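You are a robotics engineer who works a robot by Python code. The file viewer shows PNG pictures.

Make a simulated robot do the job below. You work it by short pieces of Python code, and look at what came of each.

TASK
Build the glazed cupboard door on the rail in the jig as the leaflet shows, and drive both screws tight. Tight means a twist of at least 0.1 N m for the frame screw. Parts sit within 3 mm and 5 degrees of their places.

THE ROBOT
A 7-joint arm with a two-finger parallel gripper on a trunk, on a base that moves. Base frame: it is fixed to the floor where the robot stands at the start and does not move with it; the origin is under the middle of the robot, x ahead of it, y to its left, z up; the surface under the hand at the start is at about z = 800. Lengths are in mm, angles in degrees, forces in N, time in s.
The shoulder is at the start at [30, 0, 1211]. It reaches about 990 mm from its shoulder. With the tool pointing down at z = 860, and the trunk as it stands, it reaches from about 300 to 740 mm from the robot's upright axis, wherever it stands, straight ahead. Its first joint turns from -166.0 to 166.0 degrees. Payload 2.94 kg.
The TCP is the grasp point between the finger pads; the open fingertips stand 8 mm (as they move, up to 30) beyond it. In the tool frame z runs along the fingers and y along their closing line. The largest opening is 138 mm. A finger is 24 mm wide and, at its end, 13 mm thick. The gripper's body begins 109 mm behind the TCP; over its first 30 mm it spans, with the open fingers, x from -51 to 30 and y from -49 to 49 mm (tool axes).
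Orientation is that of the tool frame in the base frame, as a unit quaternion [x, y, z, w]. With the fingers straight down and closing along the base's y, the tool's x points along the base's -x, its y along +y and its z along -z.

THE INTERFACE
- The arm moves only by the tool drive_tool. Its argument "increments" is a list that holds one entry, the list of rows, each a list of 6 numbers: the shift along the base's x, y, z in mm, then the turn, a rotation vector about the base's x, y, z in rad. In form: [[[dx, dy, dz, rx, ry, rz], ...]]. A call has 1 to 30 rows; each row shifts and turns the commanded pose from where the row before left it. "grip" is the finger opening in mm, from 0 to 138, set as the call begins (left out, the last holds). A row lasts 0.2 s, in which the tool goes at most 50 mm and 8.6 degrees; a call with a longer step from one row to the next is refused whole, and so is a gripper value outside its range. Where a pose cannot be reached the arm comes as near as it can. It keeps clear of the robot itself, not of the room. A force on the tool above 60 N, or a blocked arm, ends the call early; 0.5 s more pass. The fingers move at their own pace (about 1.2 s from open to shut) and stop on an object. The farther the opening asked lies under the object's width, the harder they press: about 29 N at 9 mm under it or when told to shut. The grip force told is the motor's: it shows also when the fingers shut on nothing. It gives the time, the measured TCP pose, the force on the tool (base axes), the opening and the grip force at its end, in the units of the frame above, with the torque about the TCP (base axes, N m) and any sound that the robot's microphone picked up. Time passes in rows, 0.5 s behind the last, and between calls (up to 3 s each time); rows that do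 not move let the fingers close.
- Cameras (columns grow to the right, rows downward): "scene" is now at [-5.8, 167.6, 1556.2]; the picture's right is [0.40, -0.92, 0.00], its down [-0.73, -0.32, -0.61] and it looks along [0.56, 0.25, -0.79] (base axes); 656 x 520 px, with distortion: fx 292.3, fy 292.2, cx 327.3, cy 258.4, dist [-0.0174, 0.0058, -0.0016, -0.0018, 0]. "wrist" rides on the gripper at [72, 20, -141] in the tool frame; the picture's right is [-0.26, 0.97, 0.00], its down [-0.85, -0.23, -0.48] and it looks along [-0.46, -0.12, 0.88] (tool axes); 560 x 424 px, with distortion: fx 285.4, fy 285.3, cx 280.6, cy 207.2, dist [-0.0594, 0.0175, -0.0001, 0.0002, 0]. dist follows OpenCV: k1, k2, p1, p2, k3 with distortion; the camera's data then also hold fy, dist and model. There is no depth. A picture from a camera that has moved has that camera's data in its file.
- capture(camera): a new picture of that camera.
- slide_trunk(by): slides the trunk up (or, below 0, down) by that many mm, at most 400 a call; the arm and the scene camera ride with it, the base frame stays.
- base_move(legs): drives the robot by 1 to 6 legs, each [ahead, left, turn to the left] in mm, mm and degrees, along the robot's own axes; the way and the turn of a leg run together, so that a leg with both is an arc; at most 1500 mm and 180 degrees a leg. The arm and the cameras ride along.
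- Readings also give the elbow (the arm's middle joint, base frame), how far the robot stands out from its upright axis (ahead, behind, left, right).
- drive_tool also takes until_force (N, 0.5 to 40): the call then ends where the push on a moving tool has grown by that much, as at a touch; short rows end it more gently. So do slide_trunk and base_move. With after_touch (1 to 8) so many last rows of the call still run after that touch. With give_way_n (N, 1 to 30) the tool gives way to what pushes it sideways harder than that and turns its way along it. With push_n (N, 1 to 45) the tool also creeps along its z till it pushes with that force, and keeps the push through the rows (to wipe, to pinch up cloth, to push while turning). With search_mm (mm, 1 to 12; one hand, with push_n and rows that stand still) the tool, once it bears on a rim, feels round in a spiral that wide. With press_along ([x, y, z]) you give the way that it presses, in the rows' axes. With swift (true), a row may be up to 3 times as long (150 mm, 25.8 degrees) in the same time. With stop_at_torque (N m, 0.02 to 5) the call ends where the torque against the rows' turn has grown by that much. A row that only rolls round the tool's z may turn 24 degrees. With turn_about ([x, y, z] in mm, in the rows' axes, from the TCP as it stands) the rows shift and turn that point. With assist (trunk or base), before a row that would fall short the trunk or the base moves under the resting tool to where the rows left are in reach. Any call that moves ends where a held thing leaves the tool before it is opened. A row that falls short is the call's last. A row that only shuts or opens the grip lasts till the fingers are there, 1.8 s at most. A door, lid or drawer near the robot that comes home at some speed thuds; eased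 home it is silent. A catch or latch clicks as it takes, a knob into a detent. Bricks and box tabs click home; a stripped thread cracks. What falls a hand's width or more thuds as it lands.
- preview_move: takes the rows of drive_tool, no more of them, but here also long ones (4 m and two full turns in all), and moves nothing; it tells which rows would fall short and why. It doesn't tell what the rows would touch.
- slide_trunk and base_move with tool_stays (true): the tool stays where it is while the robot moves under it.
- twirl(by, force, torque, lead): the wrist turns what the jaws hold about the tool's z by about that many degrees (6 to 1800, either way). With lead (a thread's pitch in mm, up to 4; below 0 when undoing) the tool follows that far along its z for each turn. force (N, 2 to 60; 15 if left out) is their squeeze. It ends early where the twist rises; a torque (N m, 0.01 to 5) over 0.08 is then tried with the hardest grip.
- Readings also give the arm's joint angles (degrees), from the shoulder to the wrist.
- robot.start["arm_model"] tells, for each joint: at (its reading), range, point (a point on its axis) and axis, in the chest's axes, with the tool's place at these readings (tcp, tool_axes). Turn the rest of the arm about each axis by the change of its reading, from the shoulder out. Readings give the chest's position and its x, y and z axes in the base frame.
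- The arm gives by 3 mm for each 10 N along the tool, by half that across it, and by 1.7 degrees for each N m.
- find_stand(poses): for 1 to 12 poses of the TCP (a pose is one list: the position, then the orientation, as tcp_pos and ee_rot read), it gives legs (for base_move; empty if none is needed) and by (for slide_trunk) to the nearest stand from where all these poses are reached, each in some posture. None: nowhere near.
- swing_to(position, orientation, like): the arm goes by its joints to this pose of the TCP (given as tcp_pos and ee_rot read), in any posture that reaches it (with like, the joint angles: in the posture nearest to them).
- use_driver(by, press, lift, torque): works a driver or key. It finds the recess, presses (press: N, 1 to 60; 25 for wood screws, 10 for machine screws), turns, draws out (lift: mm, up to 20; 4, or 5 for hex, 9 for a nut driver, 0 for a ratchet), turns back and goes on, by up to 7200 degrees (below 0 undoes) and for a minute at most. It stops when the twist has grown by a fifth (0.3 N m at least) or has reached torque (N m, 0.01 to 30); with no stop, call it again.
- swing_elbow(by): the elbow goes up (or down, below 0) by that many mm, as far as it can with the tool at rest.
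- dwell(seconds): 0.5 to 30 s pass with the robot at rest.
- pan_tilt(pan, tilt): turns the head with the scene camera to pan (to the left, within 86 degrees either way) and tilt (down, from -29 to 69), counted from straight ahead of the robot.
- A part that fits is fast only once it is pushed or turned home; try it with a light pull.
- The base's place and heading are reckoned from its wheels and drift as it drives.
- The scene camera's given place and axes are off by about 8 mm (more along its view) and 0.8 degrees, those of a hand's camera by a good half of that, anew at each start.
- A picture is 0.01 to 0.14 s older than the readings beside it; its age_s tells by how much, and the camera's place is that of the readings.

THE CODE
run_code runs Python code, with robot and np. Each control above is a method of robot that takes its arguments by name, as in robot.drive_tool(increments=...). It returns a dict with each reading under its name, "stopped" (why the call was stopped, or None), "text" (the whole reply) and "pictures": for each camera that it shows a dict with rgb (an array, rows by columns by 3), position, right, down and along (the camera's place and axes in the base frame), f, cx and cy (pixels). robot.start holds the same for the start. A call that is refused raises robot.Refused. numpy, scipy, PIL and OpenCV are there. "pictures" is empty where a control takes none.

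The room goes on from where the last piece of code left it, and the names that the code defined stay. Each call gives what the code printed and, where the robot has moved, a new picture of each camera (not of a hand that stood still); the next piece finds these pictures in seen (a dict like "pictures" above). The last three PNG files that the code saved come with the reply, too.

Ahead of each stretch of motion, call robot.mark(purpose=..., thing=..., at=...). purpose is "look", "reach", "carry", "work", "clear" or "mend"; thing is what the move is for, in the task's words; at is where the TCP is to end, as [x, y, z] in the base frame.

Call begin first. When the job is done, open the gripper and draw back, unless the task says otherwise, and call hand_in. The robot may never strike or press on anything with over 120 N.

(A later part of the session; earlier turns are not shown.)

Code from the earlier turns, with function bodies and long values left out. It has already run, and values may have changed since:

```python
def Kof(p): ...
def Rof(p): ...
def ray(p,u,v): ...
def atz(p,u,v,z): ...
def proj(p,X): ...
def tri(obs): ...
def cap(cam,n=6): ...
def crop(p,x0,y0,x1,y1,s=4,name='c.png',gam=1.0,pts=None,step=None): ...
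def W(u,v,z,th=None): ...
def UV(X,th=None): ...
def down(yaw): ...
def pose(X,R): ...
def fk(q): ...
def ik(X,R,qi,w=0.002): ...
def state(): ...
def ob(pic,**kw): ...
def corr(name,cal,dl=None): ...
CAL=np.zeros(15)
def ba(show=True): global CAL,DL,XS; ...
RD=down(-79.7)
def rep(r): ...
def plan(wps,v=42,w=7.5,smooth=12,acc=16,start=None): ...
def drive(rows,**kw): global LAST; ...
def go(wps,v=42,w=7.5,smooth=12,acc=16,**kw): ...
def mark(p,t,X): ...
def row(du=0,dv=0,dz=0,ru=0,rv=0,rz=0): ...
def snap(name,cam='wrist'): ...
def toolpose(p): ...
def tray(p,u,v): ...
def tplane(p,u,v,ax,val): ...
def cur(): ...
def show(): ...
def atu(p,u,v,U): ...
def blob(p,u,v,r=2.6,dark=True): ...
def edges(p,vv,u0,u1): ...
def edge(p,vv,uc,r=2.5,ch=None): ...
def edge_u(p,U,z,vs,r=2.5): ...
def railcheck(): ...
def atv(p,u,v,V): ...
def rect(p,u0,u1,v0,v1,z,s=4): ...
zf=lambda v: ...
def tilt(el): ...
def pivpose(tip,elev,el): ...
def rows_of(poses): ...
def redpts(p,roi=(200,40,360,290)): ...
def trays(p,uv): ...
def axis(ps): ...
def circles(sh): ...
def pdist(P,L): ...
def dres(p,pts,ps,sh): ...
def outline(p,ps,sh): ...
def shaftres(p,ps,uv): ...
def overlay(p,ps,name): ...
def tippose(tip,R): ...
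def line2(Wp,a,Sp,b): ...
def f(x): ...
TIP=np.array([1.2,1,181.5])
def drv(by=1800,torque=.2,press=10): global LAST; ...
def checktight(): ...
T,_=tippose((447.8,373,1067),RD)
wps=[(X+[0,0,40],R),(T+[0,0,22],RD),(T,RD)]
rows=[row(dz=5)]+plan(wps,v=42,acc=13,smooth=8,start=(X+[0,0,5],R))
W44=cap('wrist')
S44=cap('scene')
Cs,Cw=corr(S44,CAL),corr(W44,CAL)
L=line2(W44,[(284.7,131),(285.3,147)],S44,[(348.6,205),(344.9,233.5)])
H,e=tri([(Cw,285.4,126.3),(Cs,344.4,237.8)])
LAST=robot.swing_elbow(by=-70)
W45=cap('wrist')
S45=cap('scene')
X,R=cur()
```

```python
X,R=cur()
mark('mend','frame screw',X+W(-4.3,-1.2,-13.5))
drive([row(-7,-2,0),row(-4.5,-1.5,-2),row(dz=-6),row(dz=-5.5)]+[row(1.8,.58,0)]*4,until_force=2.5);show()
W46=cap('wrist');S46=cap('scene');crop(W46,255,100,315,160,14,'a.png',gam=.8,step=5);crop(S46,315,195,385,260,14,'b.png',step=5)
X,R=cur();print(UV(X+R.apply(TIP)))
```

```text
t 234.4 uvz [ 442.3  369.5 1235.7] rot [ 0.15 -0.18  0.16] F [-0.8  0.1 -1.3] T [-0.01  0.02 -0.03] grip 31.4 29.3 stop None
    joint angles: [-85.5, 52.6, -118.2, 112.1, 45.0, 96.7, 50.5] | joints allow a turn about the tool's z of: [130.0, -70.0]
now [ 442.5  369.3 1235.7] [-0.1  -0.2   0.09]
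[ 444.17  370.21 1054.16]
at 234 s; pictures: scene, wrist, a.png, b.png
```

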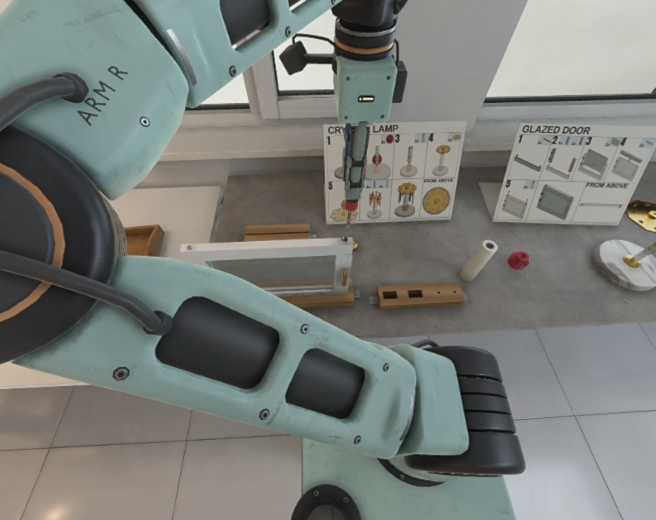

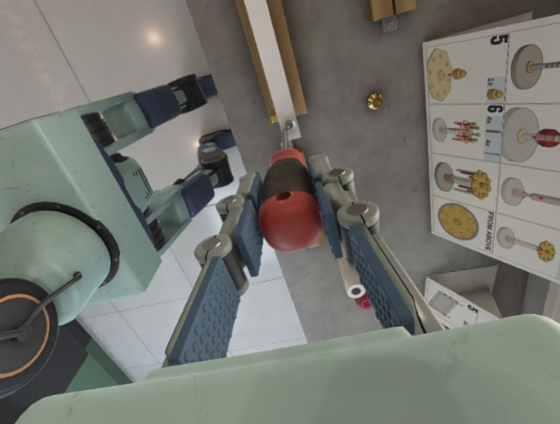

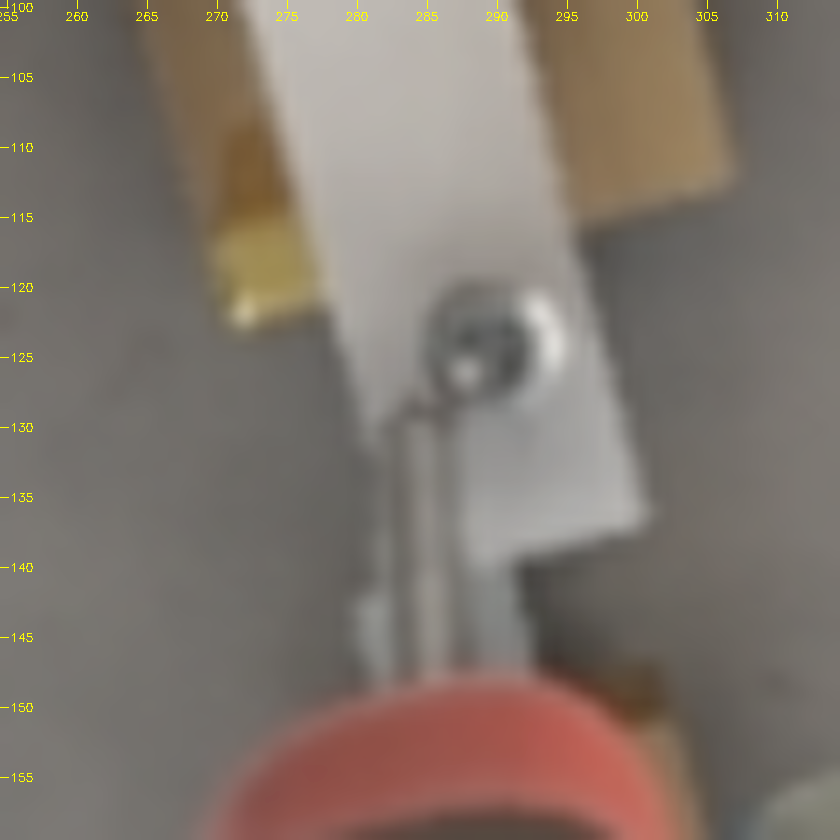

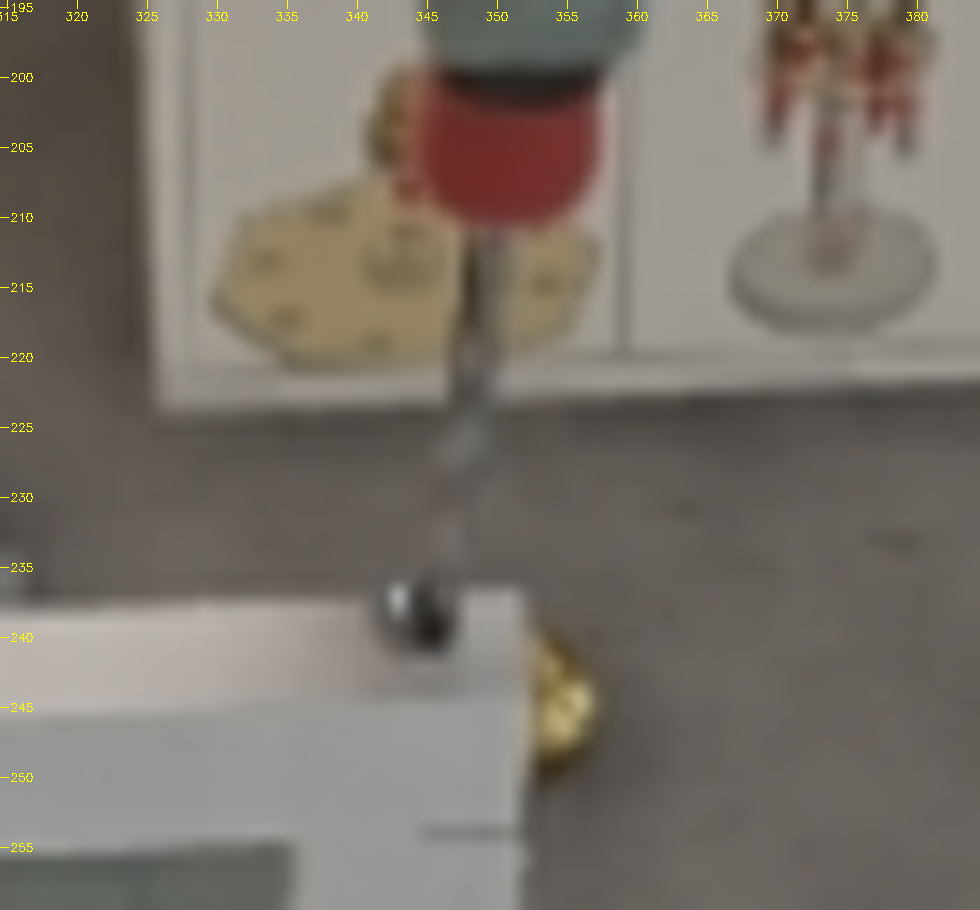

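```python
H,e=tri([(corr(W46,CAL),289.8,124.3),(corr(S46,CAL),343.3,237.4)]);print('head',UV(H),e,'rail corner',UV(atz(corr(W46,CAL),301.2,136.5,1049)))
drive([row(.7,.15,0)]*3,until_force=2.5);show()
W47=cap('wrist');S47=cap('scene');crop(W47,255,100,315,160,14,'a.png',gam=.8,step=5);crop(S47,315,195,385,260,14,'b.png',step=5)
X,R=cur();print(UV(X+R.apply(TIP)))
```

```text
head [ 451.09  374.37 1058.8 ] [array([-0.1, -0.1]), array([ 0.1, -0. ])] rail corner [ 460.05  355.15 1049.  ]
t 235.3 uvz [ 444.1  370.2 1235.7] rot [0.   0.   0.16] F [-1.2 -0.2 -1. ] T [-0.03  0.12  0.02] grip 31.4 28.9 stop None
    joint angles: [-85.3, 52.6, -117.8, 111.6, 45.1, 96.8, 50.8] | joints allow a turn about the tool's z of: [130.0, -70.0]
now [ 444.3  371.1 1236.2] [-0.17 -0.1   0.13]
[ 445.62  371.78 1054.68]
at 235 s; pictures: scene, wrist, a.png, b.png
```

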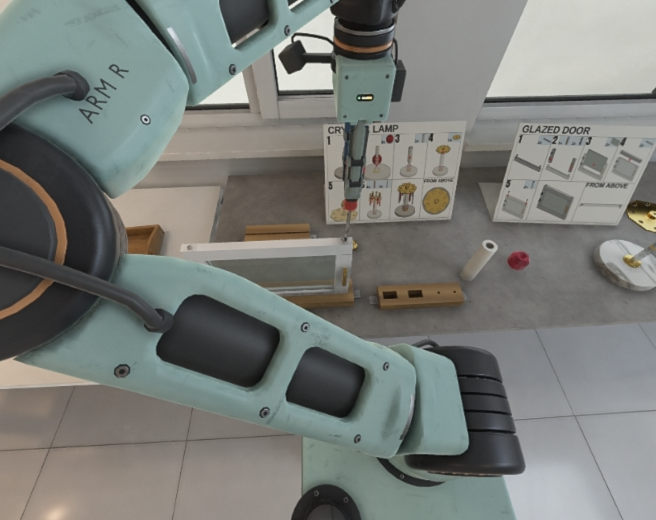

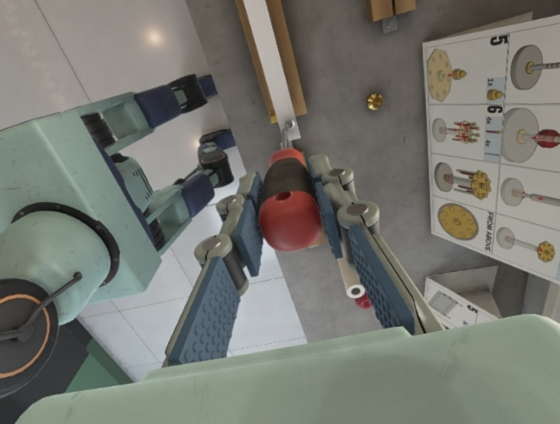

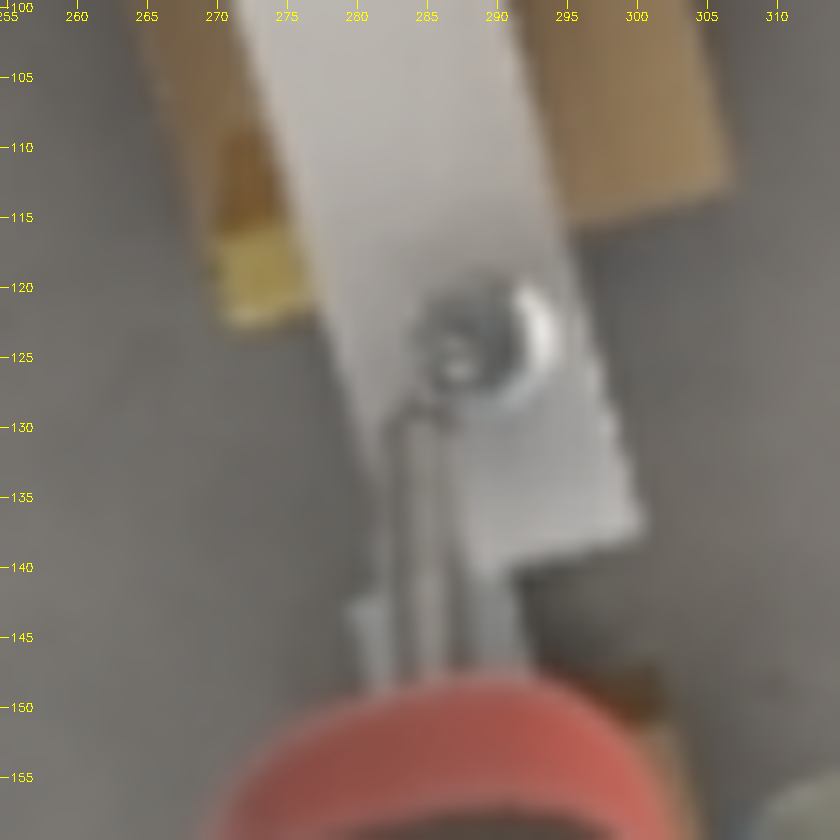

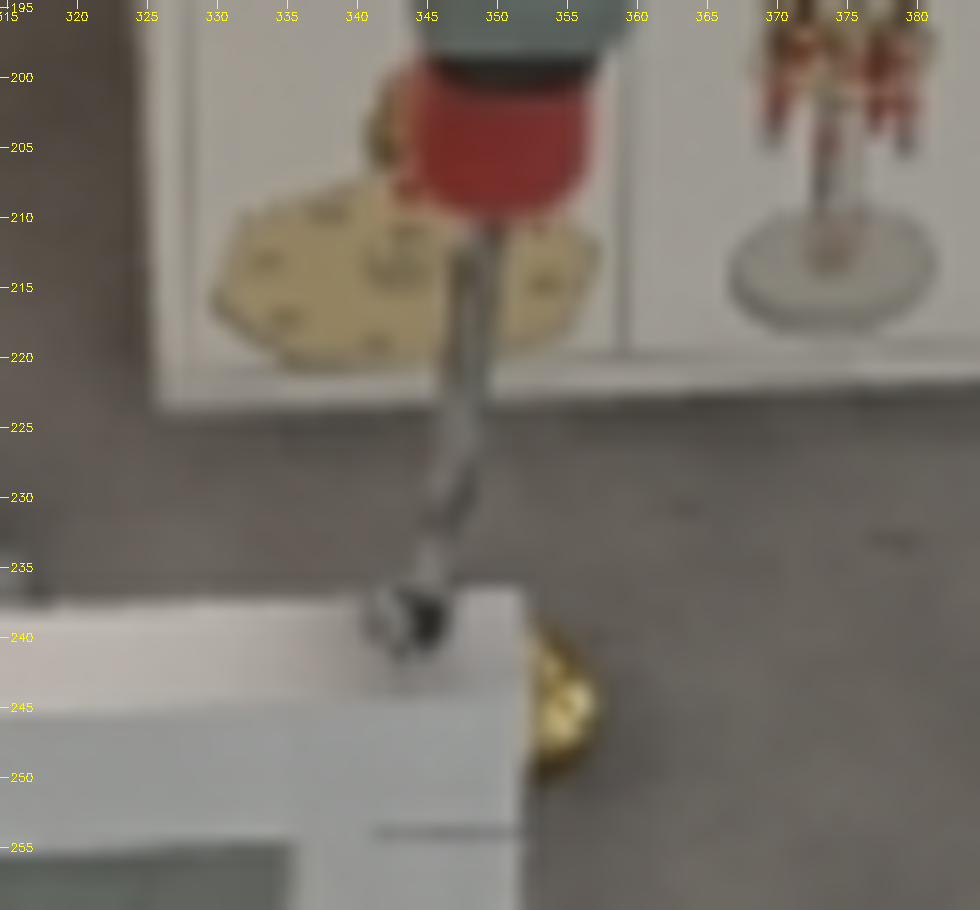

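```python
X,R=cur()
mark('reach','frame screw',X+W(4.5,2.2,10))
drive([row(-1.5,-.5,5),row(0,0,6),row(3.5,1.5,0),row(2.3,1,-1)]);show()
W48=cap('wrist');S48=cap('scene');crop(W48,255,100,315,160,14,'a.png',gam=.8,step=5);crop(S48,315,195,385,260,14,'b.png',step=5)
X,R=cur();print(UV(X+R.apply(TIP)))
```

```text
t 236.7 uvz [ 447.4  371.2 1245.9] rot [ 0.06 -0.25  0.16] F [ 0.8 -0.3 -1.2] T [-0.   -0.01 -0.01] grip 31.4 28.9 stop None
    joint angles: [-84.8, 52.0, -118.0, 109.6, 44.8, 97.9, 51.5] | joints allow a turn about the tool's z of: [130.0, -70.0]
now [ 447.6  372.9 1244.1] [-0.03 -0.33  0.02]
[ 449.61  374.04 1062.63]
at 237 s; pictures: scene, wrist, a.png, b.png
```

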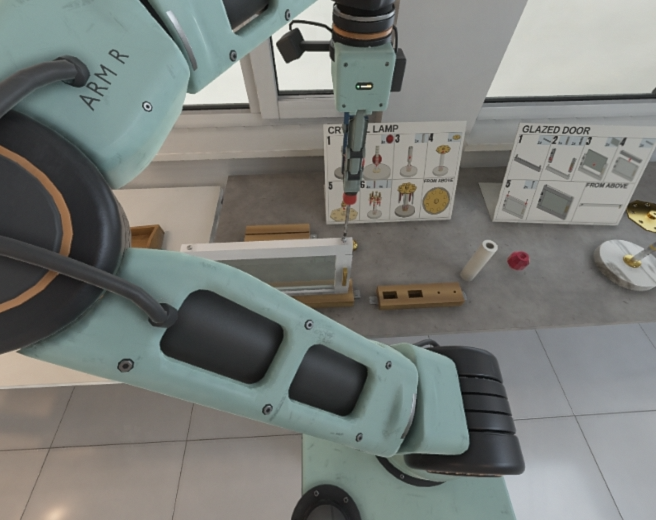

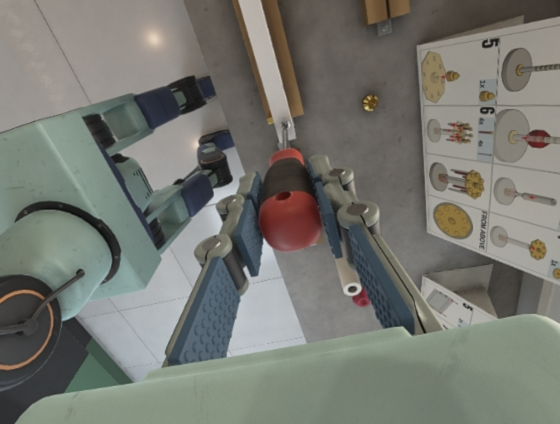

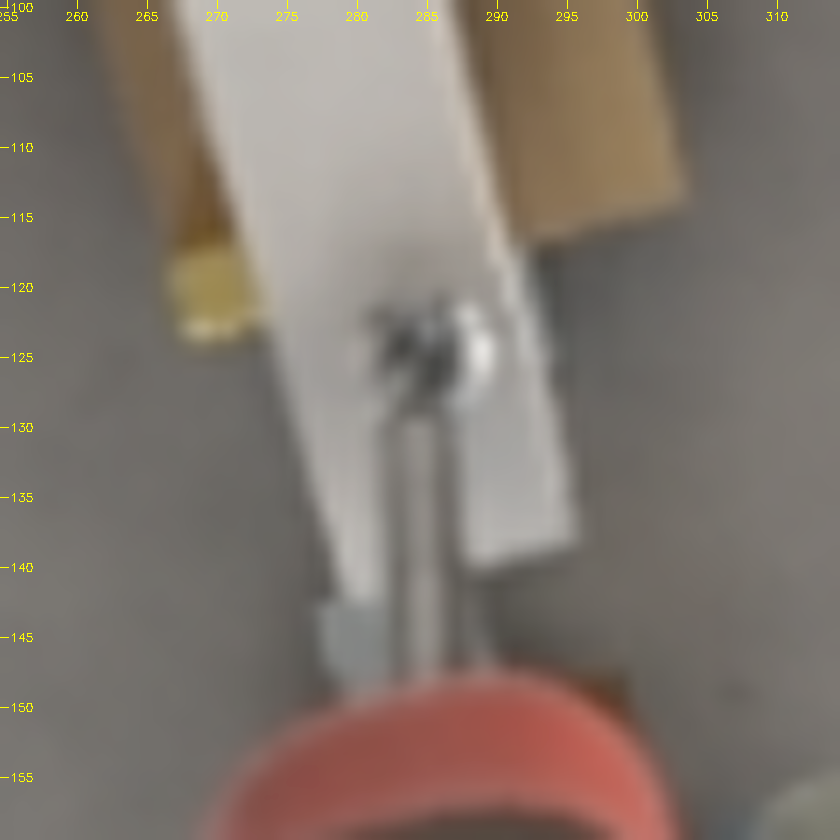

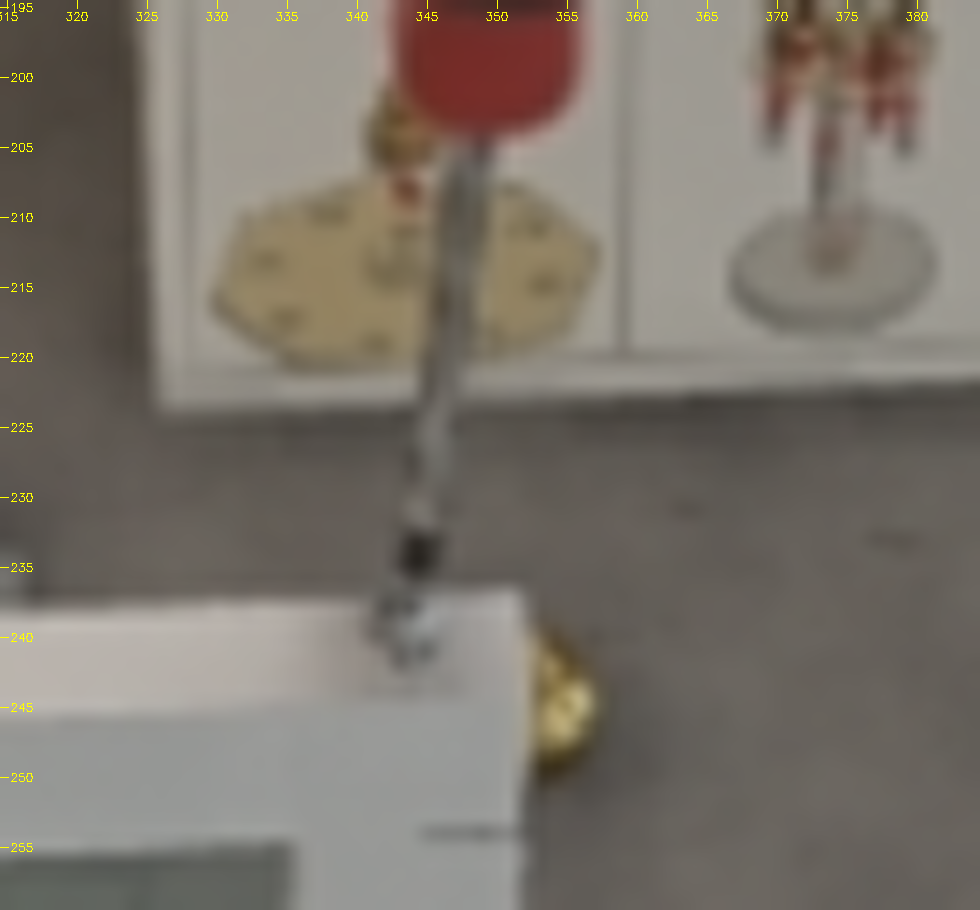

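```python
H,e=tri([(corr(W48,CAL),285,124.8),(corr(S48,CAL),343.2,238.4)]);print('head',UV(H),e)
drive([row(1,1.4,-1)]);show()
W49=cap('wrist');S49=cap('scene');crop(W49,255,100,315,160,14,'a.png',gam=.8,step=5);crop(S49,315,195,385,260,14,'b.png',step=5)
X,R=cur();print(UV(X+R.apply(TIP)))
```

```text
head [ 450.96  375.52 1055.13] [array([0.3, 0.7]), array([-0.4,  0.1])]
t 237.3 uvz [ 449.3  374.2 1244.2] rot [ 0.15 -0.18  0.16] F [-0.1  0.4 -0.6] T [-0.01  0.03 -0.01] grip 31.4 28.2 stop None
    joint angles: [-84.7, 52.1, -117.7, 109.6, 45.0, 97.8, 51.7] | joints allow a turn about the tool's z of: [130.0, -70.0]
now [ 449.8  373.4 1242.6] [-0.1  -0.28  0.24]
[ 451.66  374.33 1061.13]
at 237 s; pictures: scene, wrist, a.png, b.png
```

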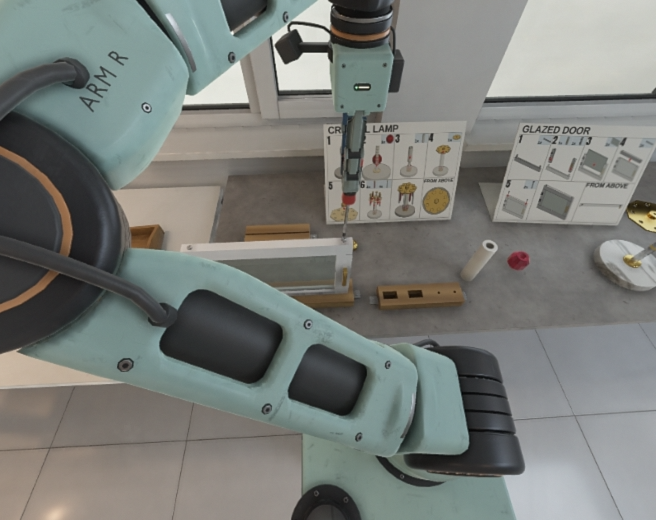

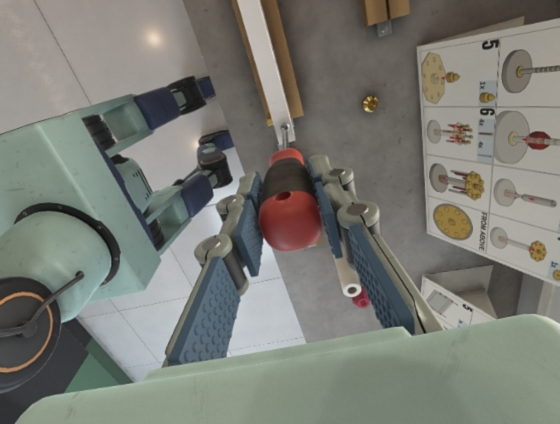

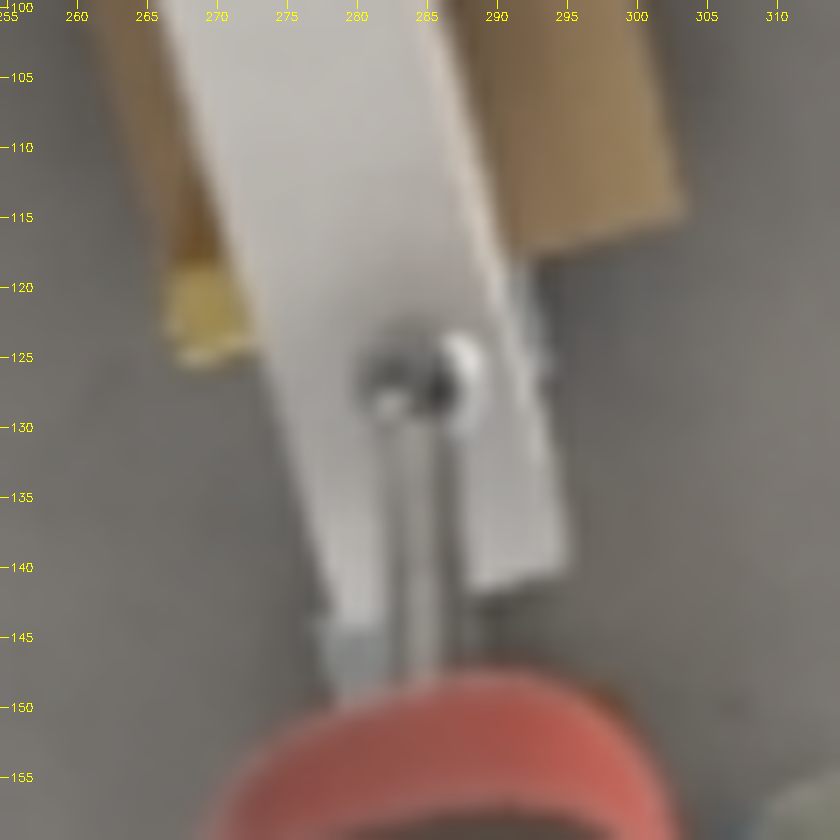

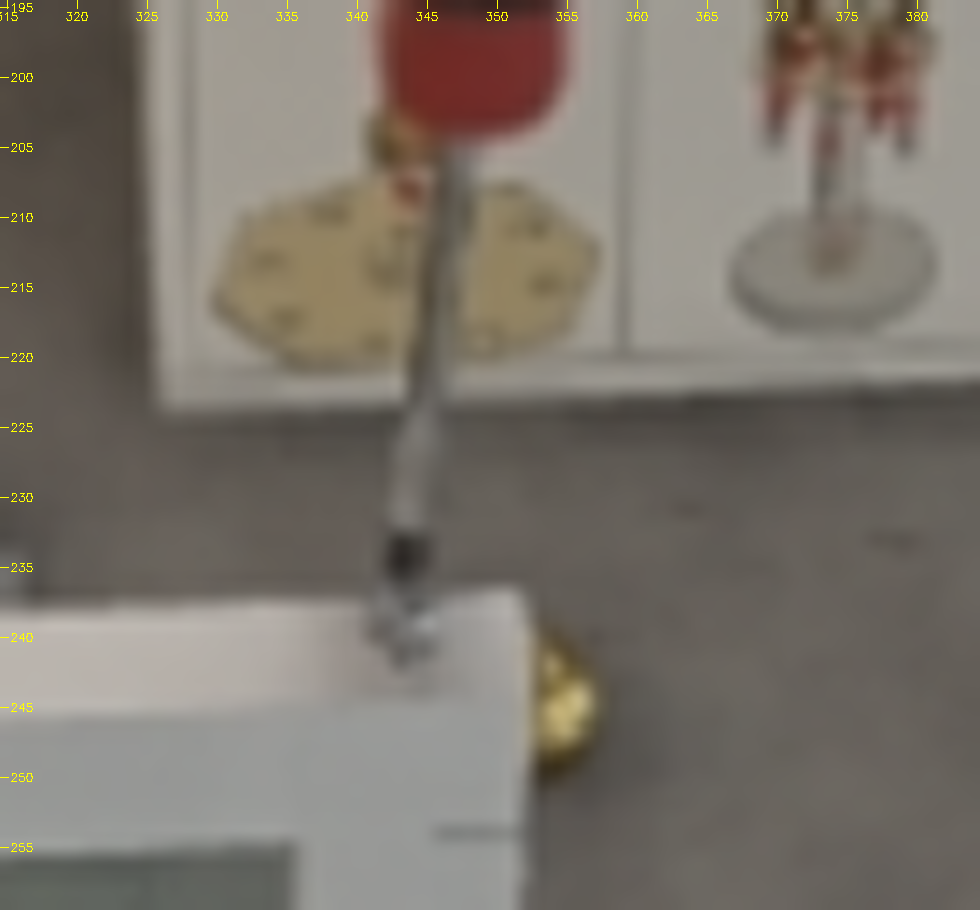

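```python
mark('work','frame screw',W(449,373.5,1231))
W50,S50=drv();print('elbow',UV(LAST['elbow']))
```

```text
t 265.8 uvz [ 447.5  373.5 1237.1] rot [  0.05  -0.44 -72.53] F [0.4 0.3 4.4] T [ 0.12 -0.01  0.  ] grip 31.4 28.6 stop the bit has found no recess
    mean force: [-0.06, 0.09, 4.79] | joint angles: [-85.4, 51.7, -117.0, 110.5, 44.8, 96.5, 124.8] | turned: 0.0 | stopped: the bit has found no recess
now [ 448.9  373.1 1236.3] [ -0.02  -0.26 -72.53]
tip [ 450.89  372.04 1054.77] [  0.19  -0.16 -57.3 ]
elbow [ 159.    565.08 1442.2 ]
at 266 s; pictures: scene, wrist, a.png, b.png
```

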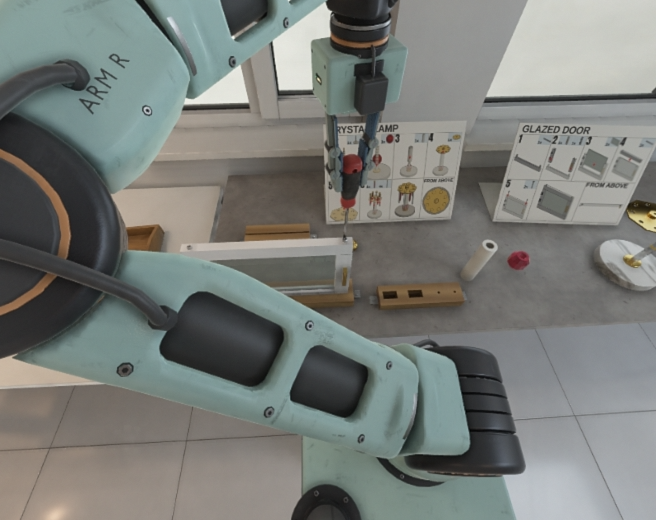

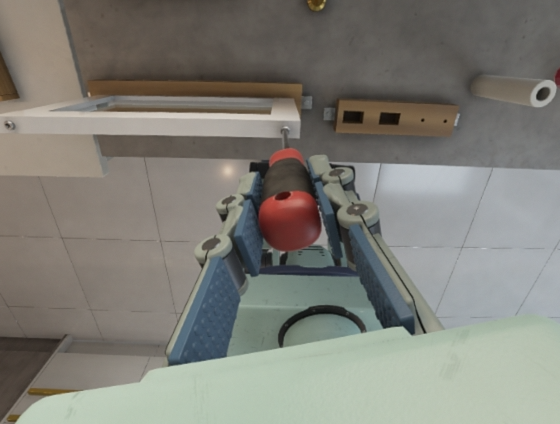

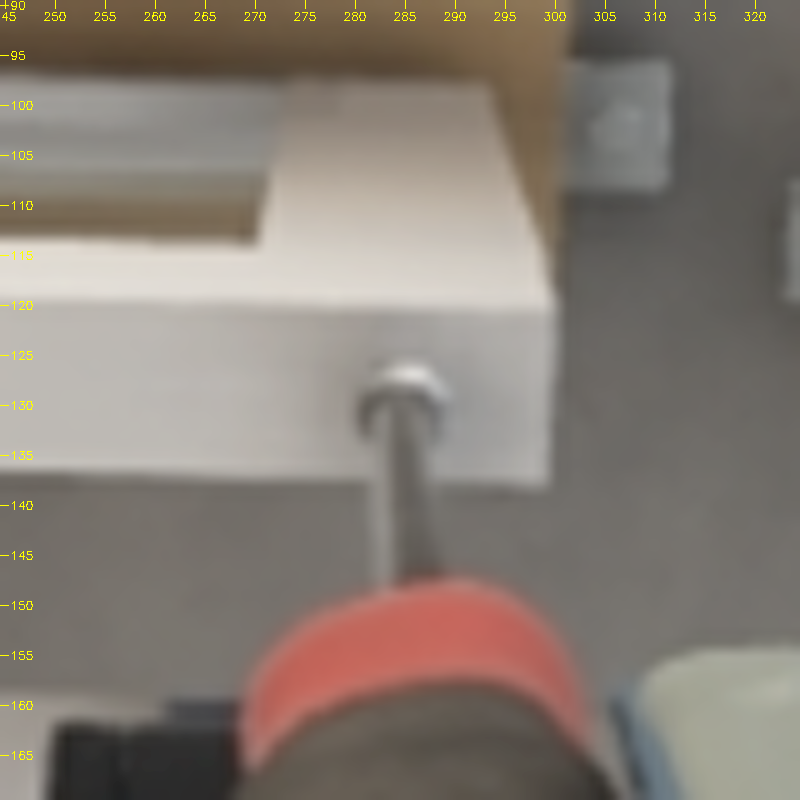

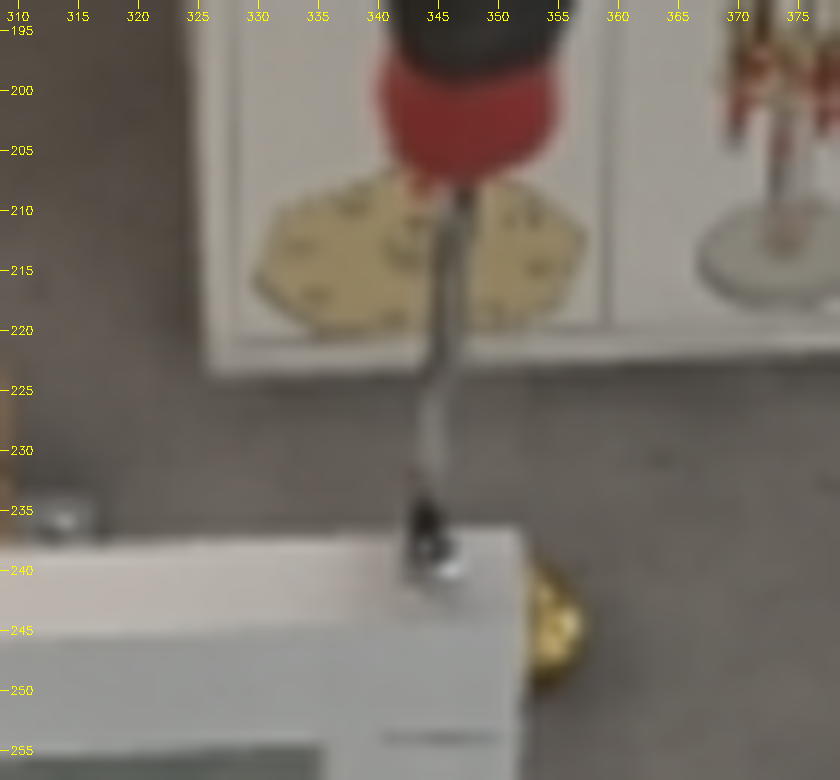

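```python
Cw=corr(W50,CAL);X,R=toolpose(W50)
print('head',UV(atz(Cw,284.7,130.3,1056.5)),'tip',UV(atz(Cw,284.3,127.8,1054.8)),'corner',UV(atz(Cw,300.3,120.3,1049)),UV(atz(Cw,299.5,138.2,1049)))
H,e=tri([(Cw,284.7,130.3),(corr(S50,CAL),344.5,238.5)]);print('head',UV(H),e)
mark('mend','frame screw',X+W(-2,0,7))
drive([row(dz=5),row(-1.8,0,3)]);show()
W51=cap('wrist');S51=cap('scene');crop(W51,255,100,315,160,14,'a.png',gam=.8,step=5);crop(S51,315,195,385,260,14,'b.png',step=5);crop(W50,255,100,315,160,14,'c.png',gam=.8,step=5)
X,R=cur();print(UV(X+R.apply(TIP)))
```

```text
head [ 449.33  371.9  1056.5 ] tip [ 451.74  372.42 1054.8 ] corner [ 459.52  354.55 1049.  ] [ 439.09  354.2  1049.  ]
head [ 449.28  371.96 1056.24] [array([-0.1, -0. ]), array([0., 0.])]
t 266.5 uvz [ 448.5  374.3 1243.9] rot [  0.05  -0.44 -72.53] F [-0.6 -0.9 -1. ] T [0.03 0.01 0.02] grip 31.4 29.3 stop None
    joint angles: [-85.5, 51.4, -117.6, 109.7, 44.4, 97.2, 125.0] | joints allow a turn about the tool's z of: [60.0, -60.0]
now [ 446.8  373.9 1243.1] [  0.05  -0.31 -72.47]
[ 449.11  372.95 1061.58]
at 267 s; pictures: scene, wrist, a.png, b.png, c.png
```

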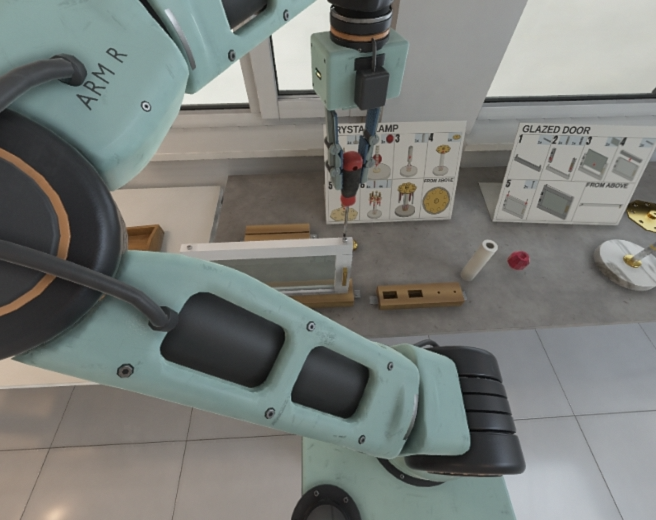

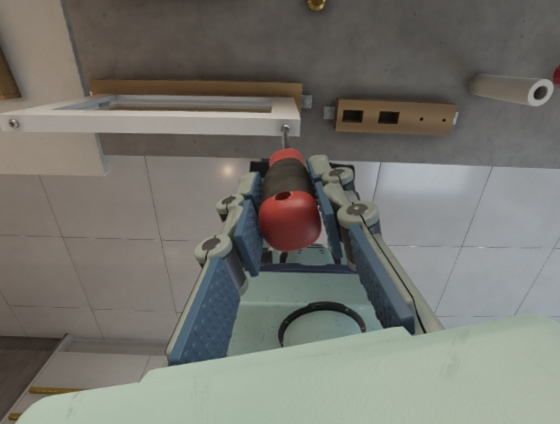

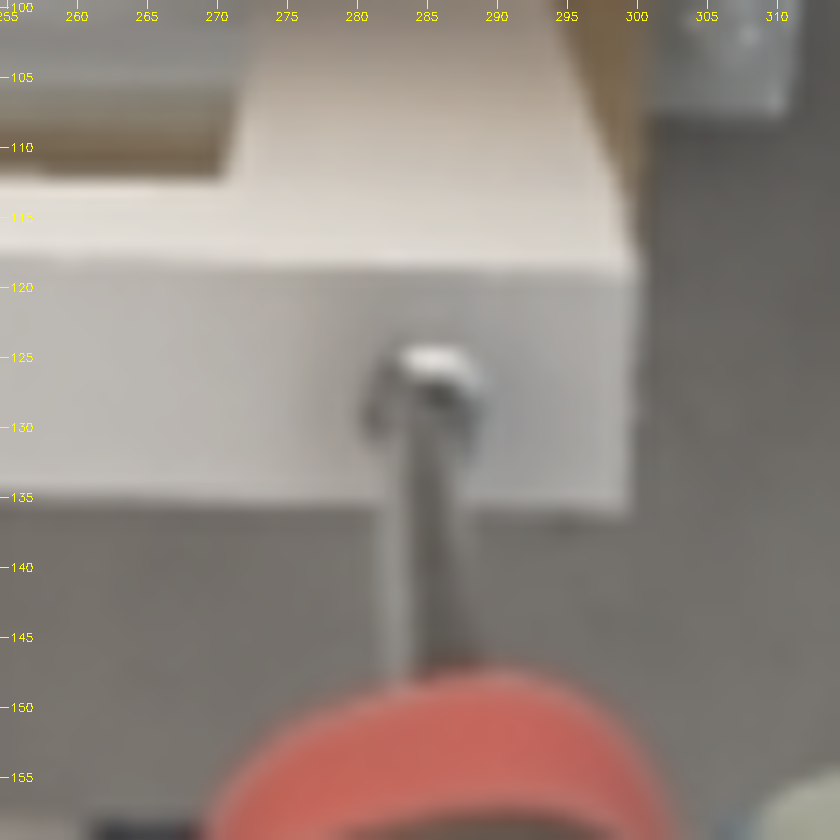

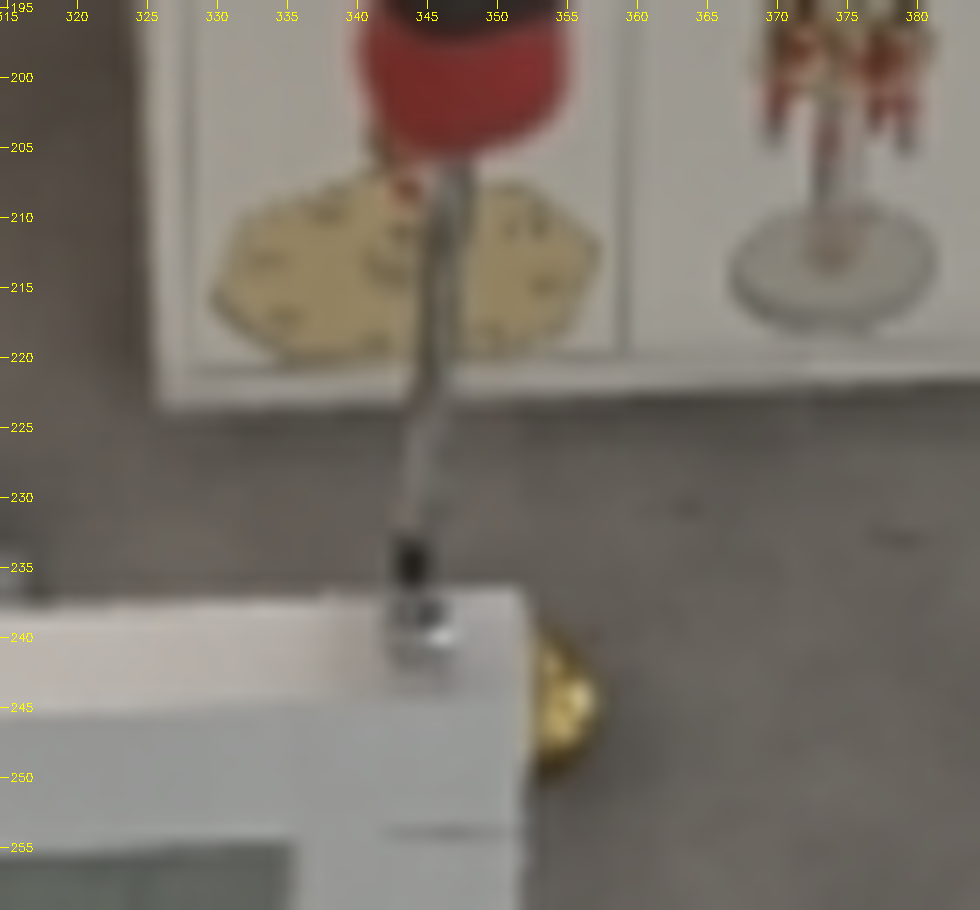

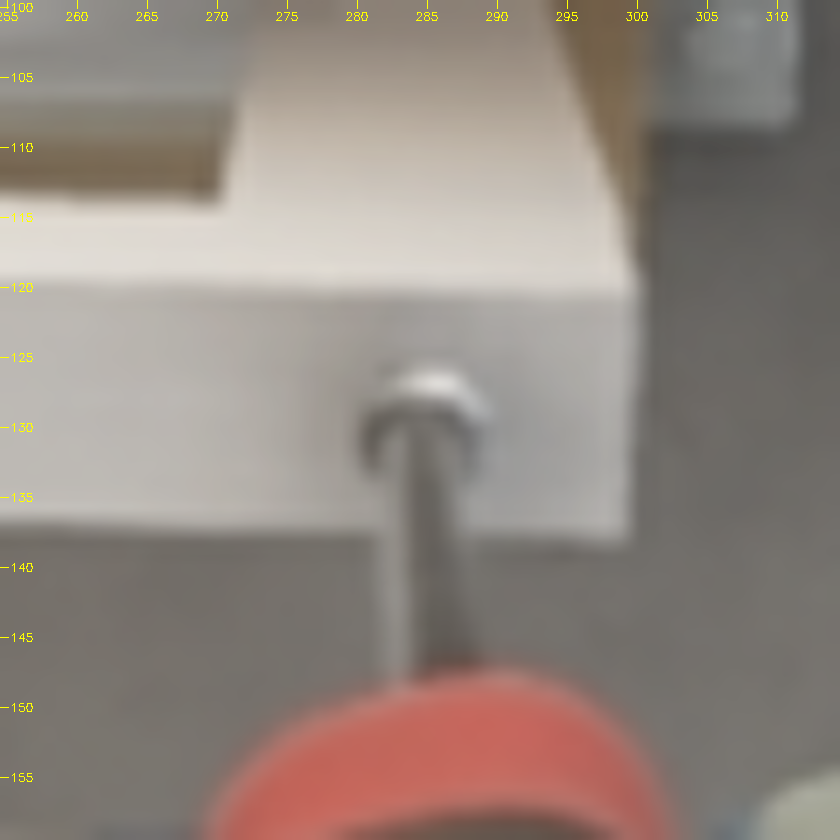

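```python
X,R=cur();TIP=np.array([1.8,.8,181.5])
drive([row(-.4,-.15,0,rz=12),row(-.4,-.15,0,rz=20),row(-.4,-.15,0,rz=20),row(-.3,-.15,0,rz=12)],turn_about=[float(a) for a in R.apply(TIP)]);show();print('elbow',UV(LAST['elbow']))
W52=cap('wrist');S52=cap('scene');crop(W52,255,100,315,160,14,'a.png',gam=.8,step=5);crop(S52,315,195,385,260,14,'b.png',step=5)
X,R=cur();print(UV(X+R.apply(TIP)))
```

```text
t 267.8 uvz [ 446.   369.7 1244.3] rot [-0.1  -0.24 -8.52] F [-0.2  0.5 -1.2] T [0.02 0.01 0.05] grip 31.4 28.6 stop None
    joint angles: [-96.4, 35.2, -112.8, 110.0, 32.1, 85.7, 74.9] | joints allow a turn about the tool's z of: [120.0, 0.0]
now [ 448.2  370.9 1242.9] [-0.16 -0.27 -8.53]
elbow [ 115.55  494.91 1512.2 ]
[ 450.12  372.01 1061.39]
at 268 s; pictures: scene, wrist, a.png, b.png
```

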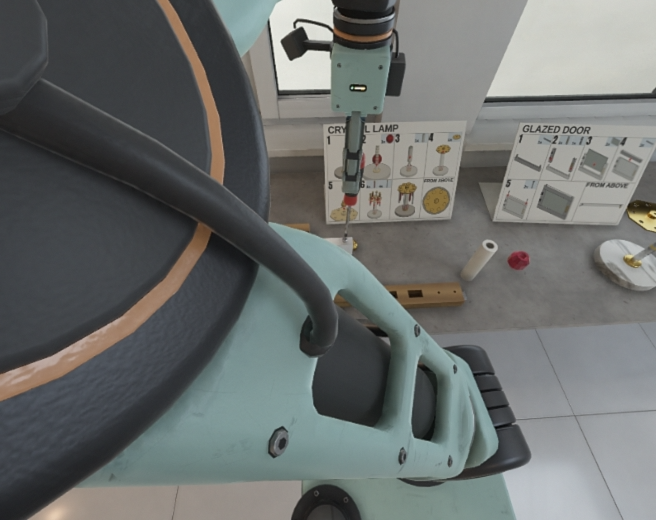

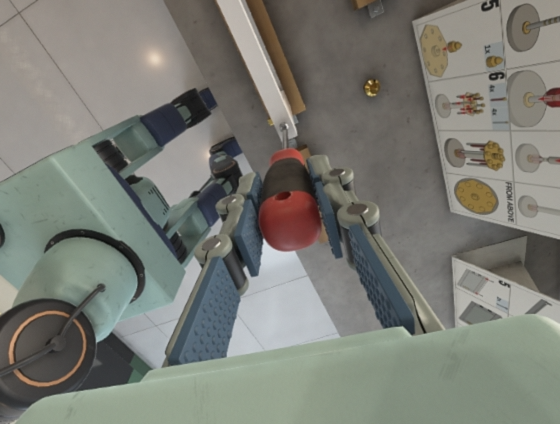

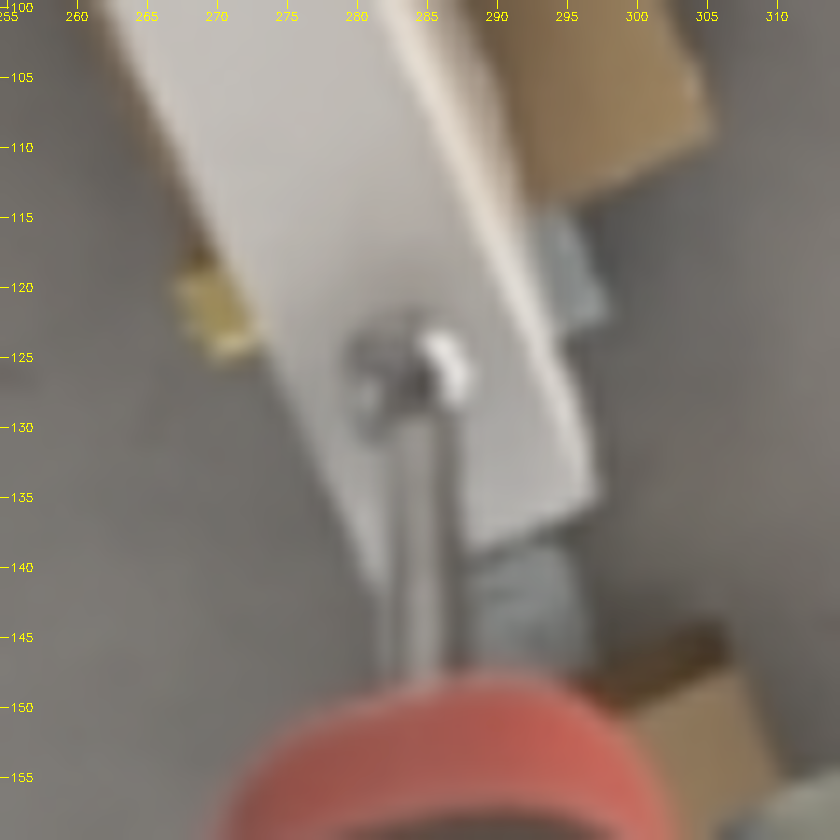

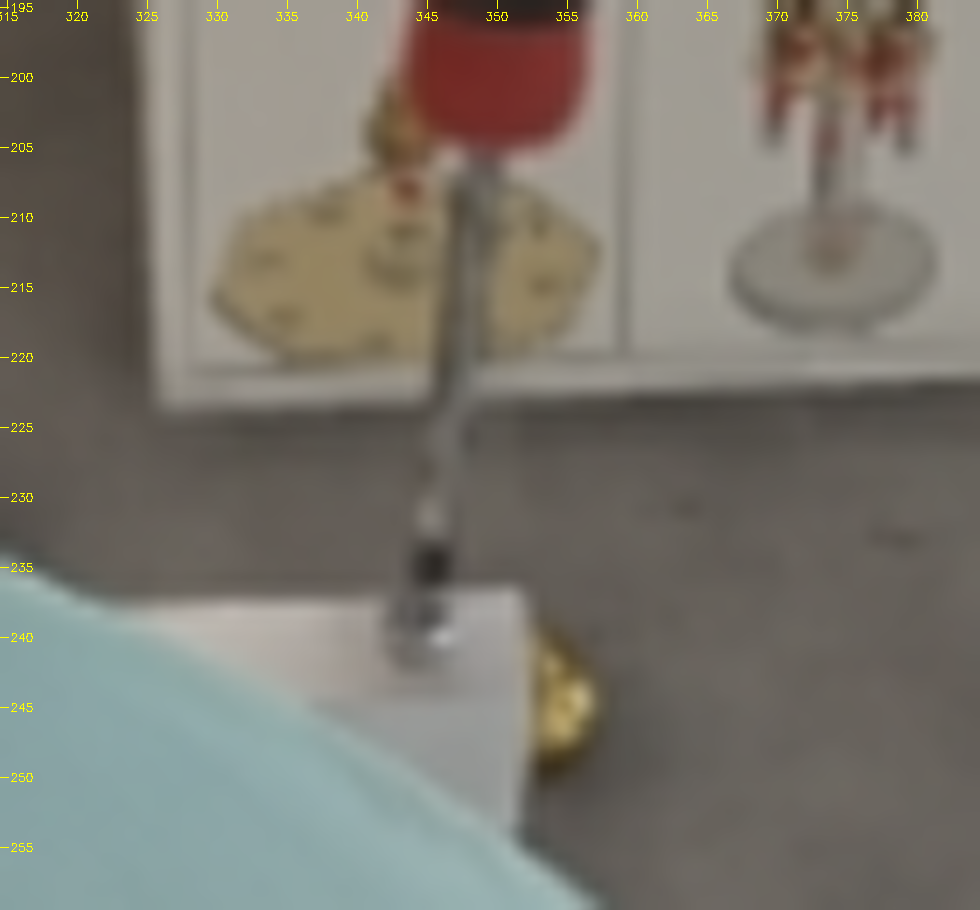

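```python
mark('work','frame screw',W(448,372,1231))
W53,S53=drv();print('elbow',UV(LAST['elbow']))
```

```text
t 319.1 uvz [ 447.3  372.7 1240.9] rot [ -0.23   0.47 -86.86] F [ 0.8  0.6 -0.6] T [-0.   -0.01  0.01] grip 31.4 28.5 stop None
    joint angles: [-82.7, 54.7, -118.5, 109.8, 46.5, 100.2, 136.4] | turned: 273.0
now [ 448.2  373.3 1239.5] [ -0.26   0.37 -86.95]
tip [ 448.76  372.74 1058.02] [ -0.4    0.06 -57.3 ]
elbow [ 172.63  570.73 1430.  ]
at 319 s; pictures: scene, wrist, a.png, b.png
```

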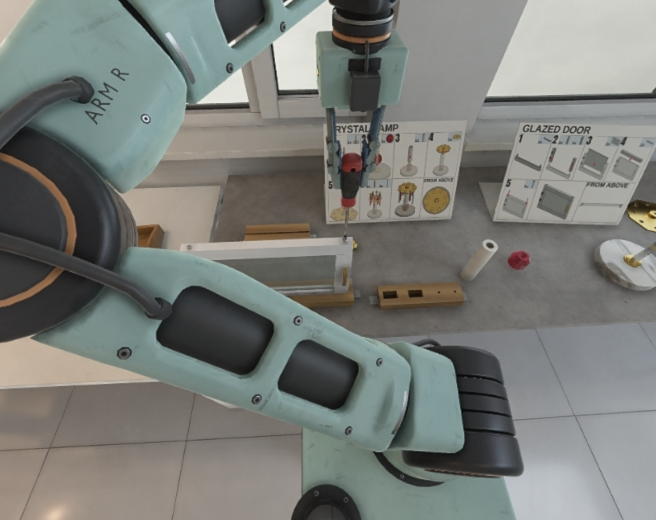

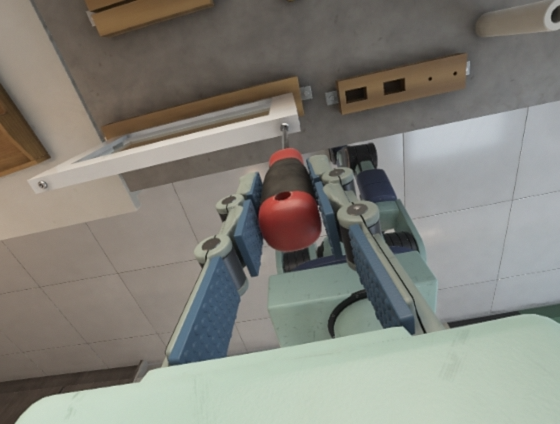

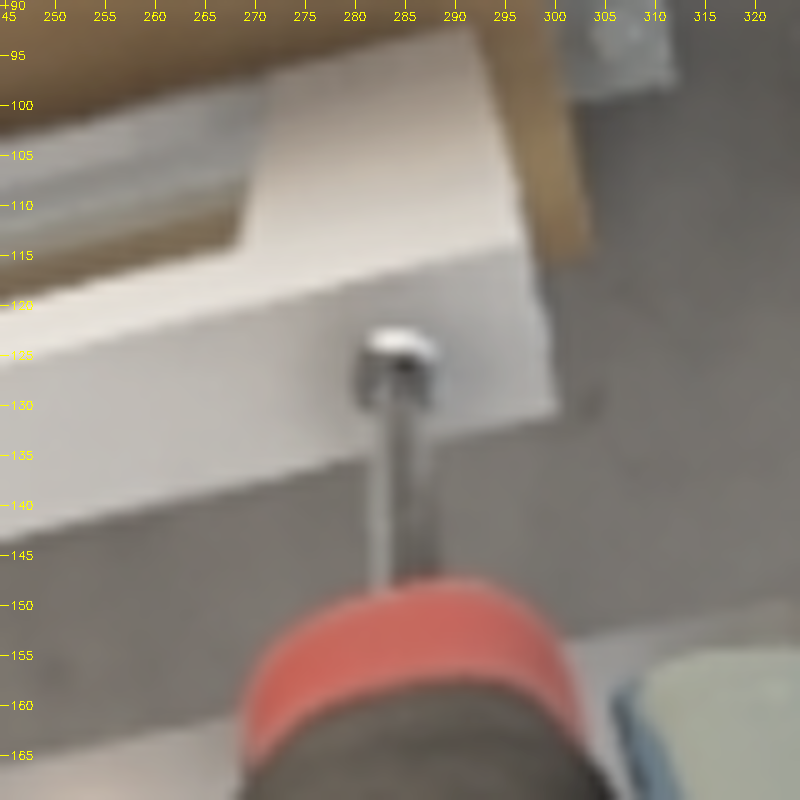

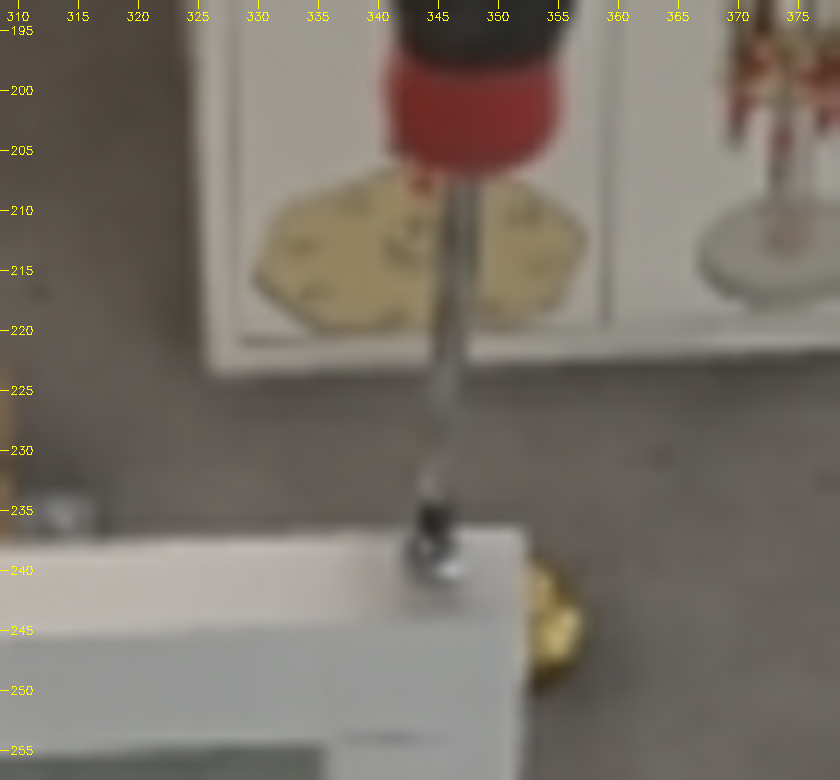

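```python
W54,S54=drv();print('elbow',UV(LAST['elbow']))
```

```text
t 369.0 uvz [ 447.4  372.8 1240.4] rot [ -0.34   0.03 -55.02] F [-0.2  0.7 -1.4] T [-0.    0.05 -0.01] grip 31.4 28.9 stop None
    joint angles: [-86.3, 49.6, -116.5, 109.6, 42.9, 96.0, 109.0] | turned: 375.0
now [ 446.9  372.4 1241.3] [ -0.5    0.18 -54.98]
tip [ 447.62  371.7  1059.81] [ -0.38  -0.35 -57.3 ]
elbow [ 159.06  558.15 1451.  ]
at 369 s; pictures: scene, wrist, a.png, b.png
```

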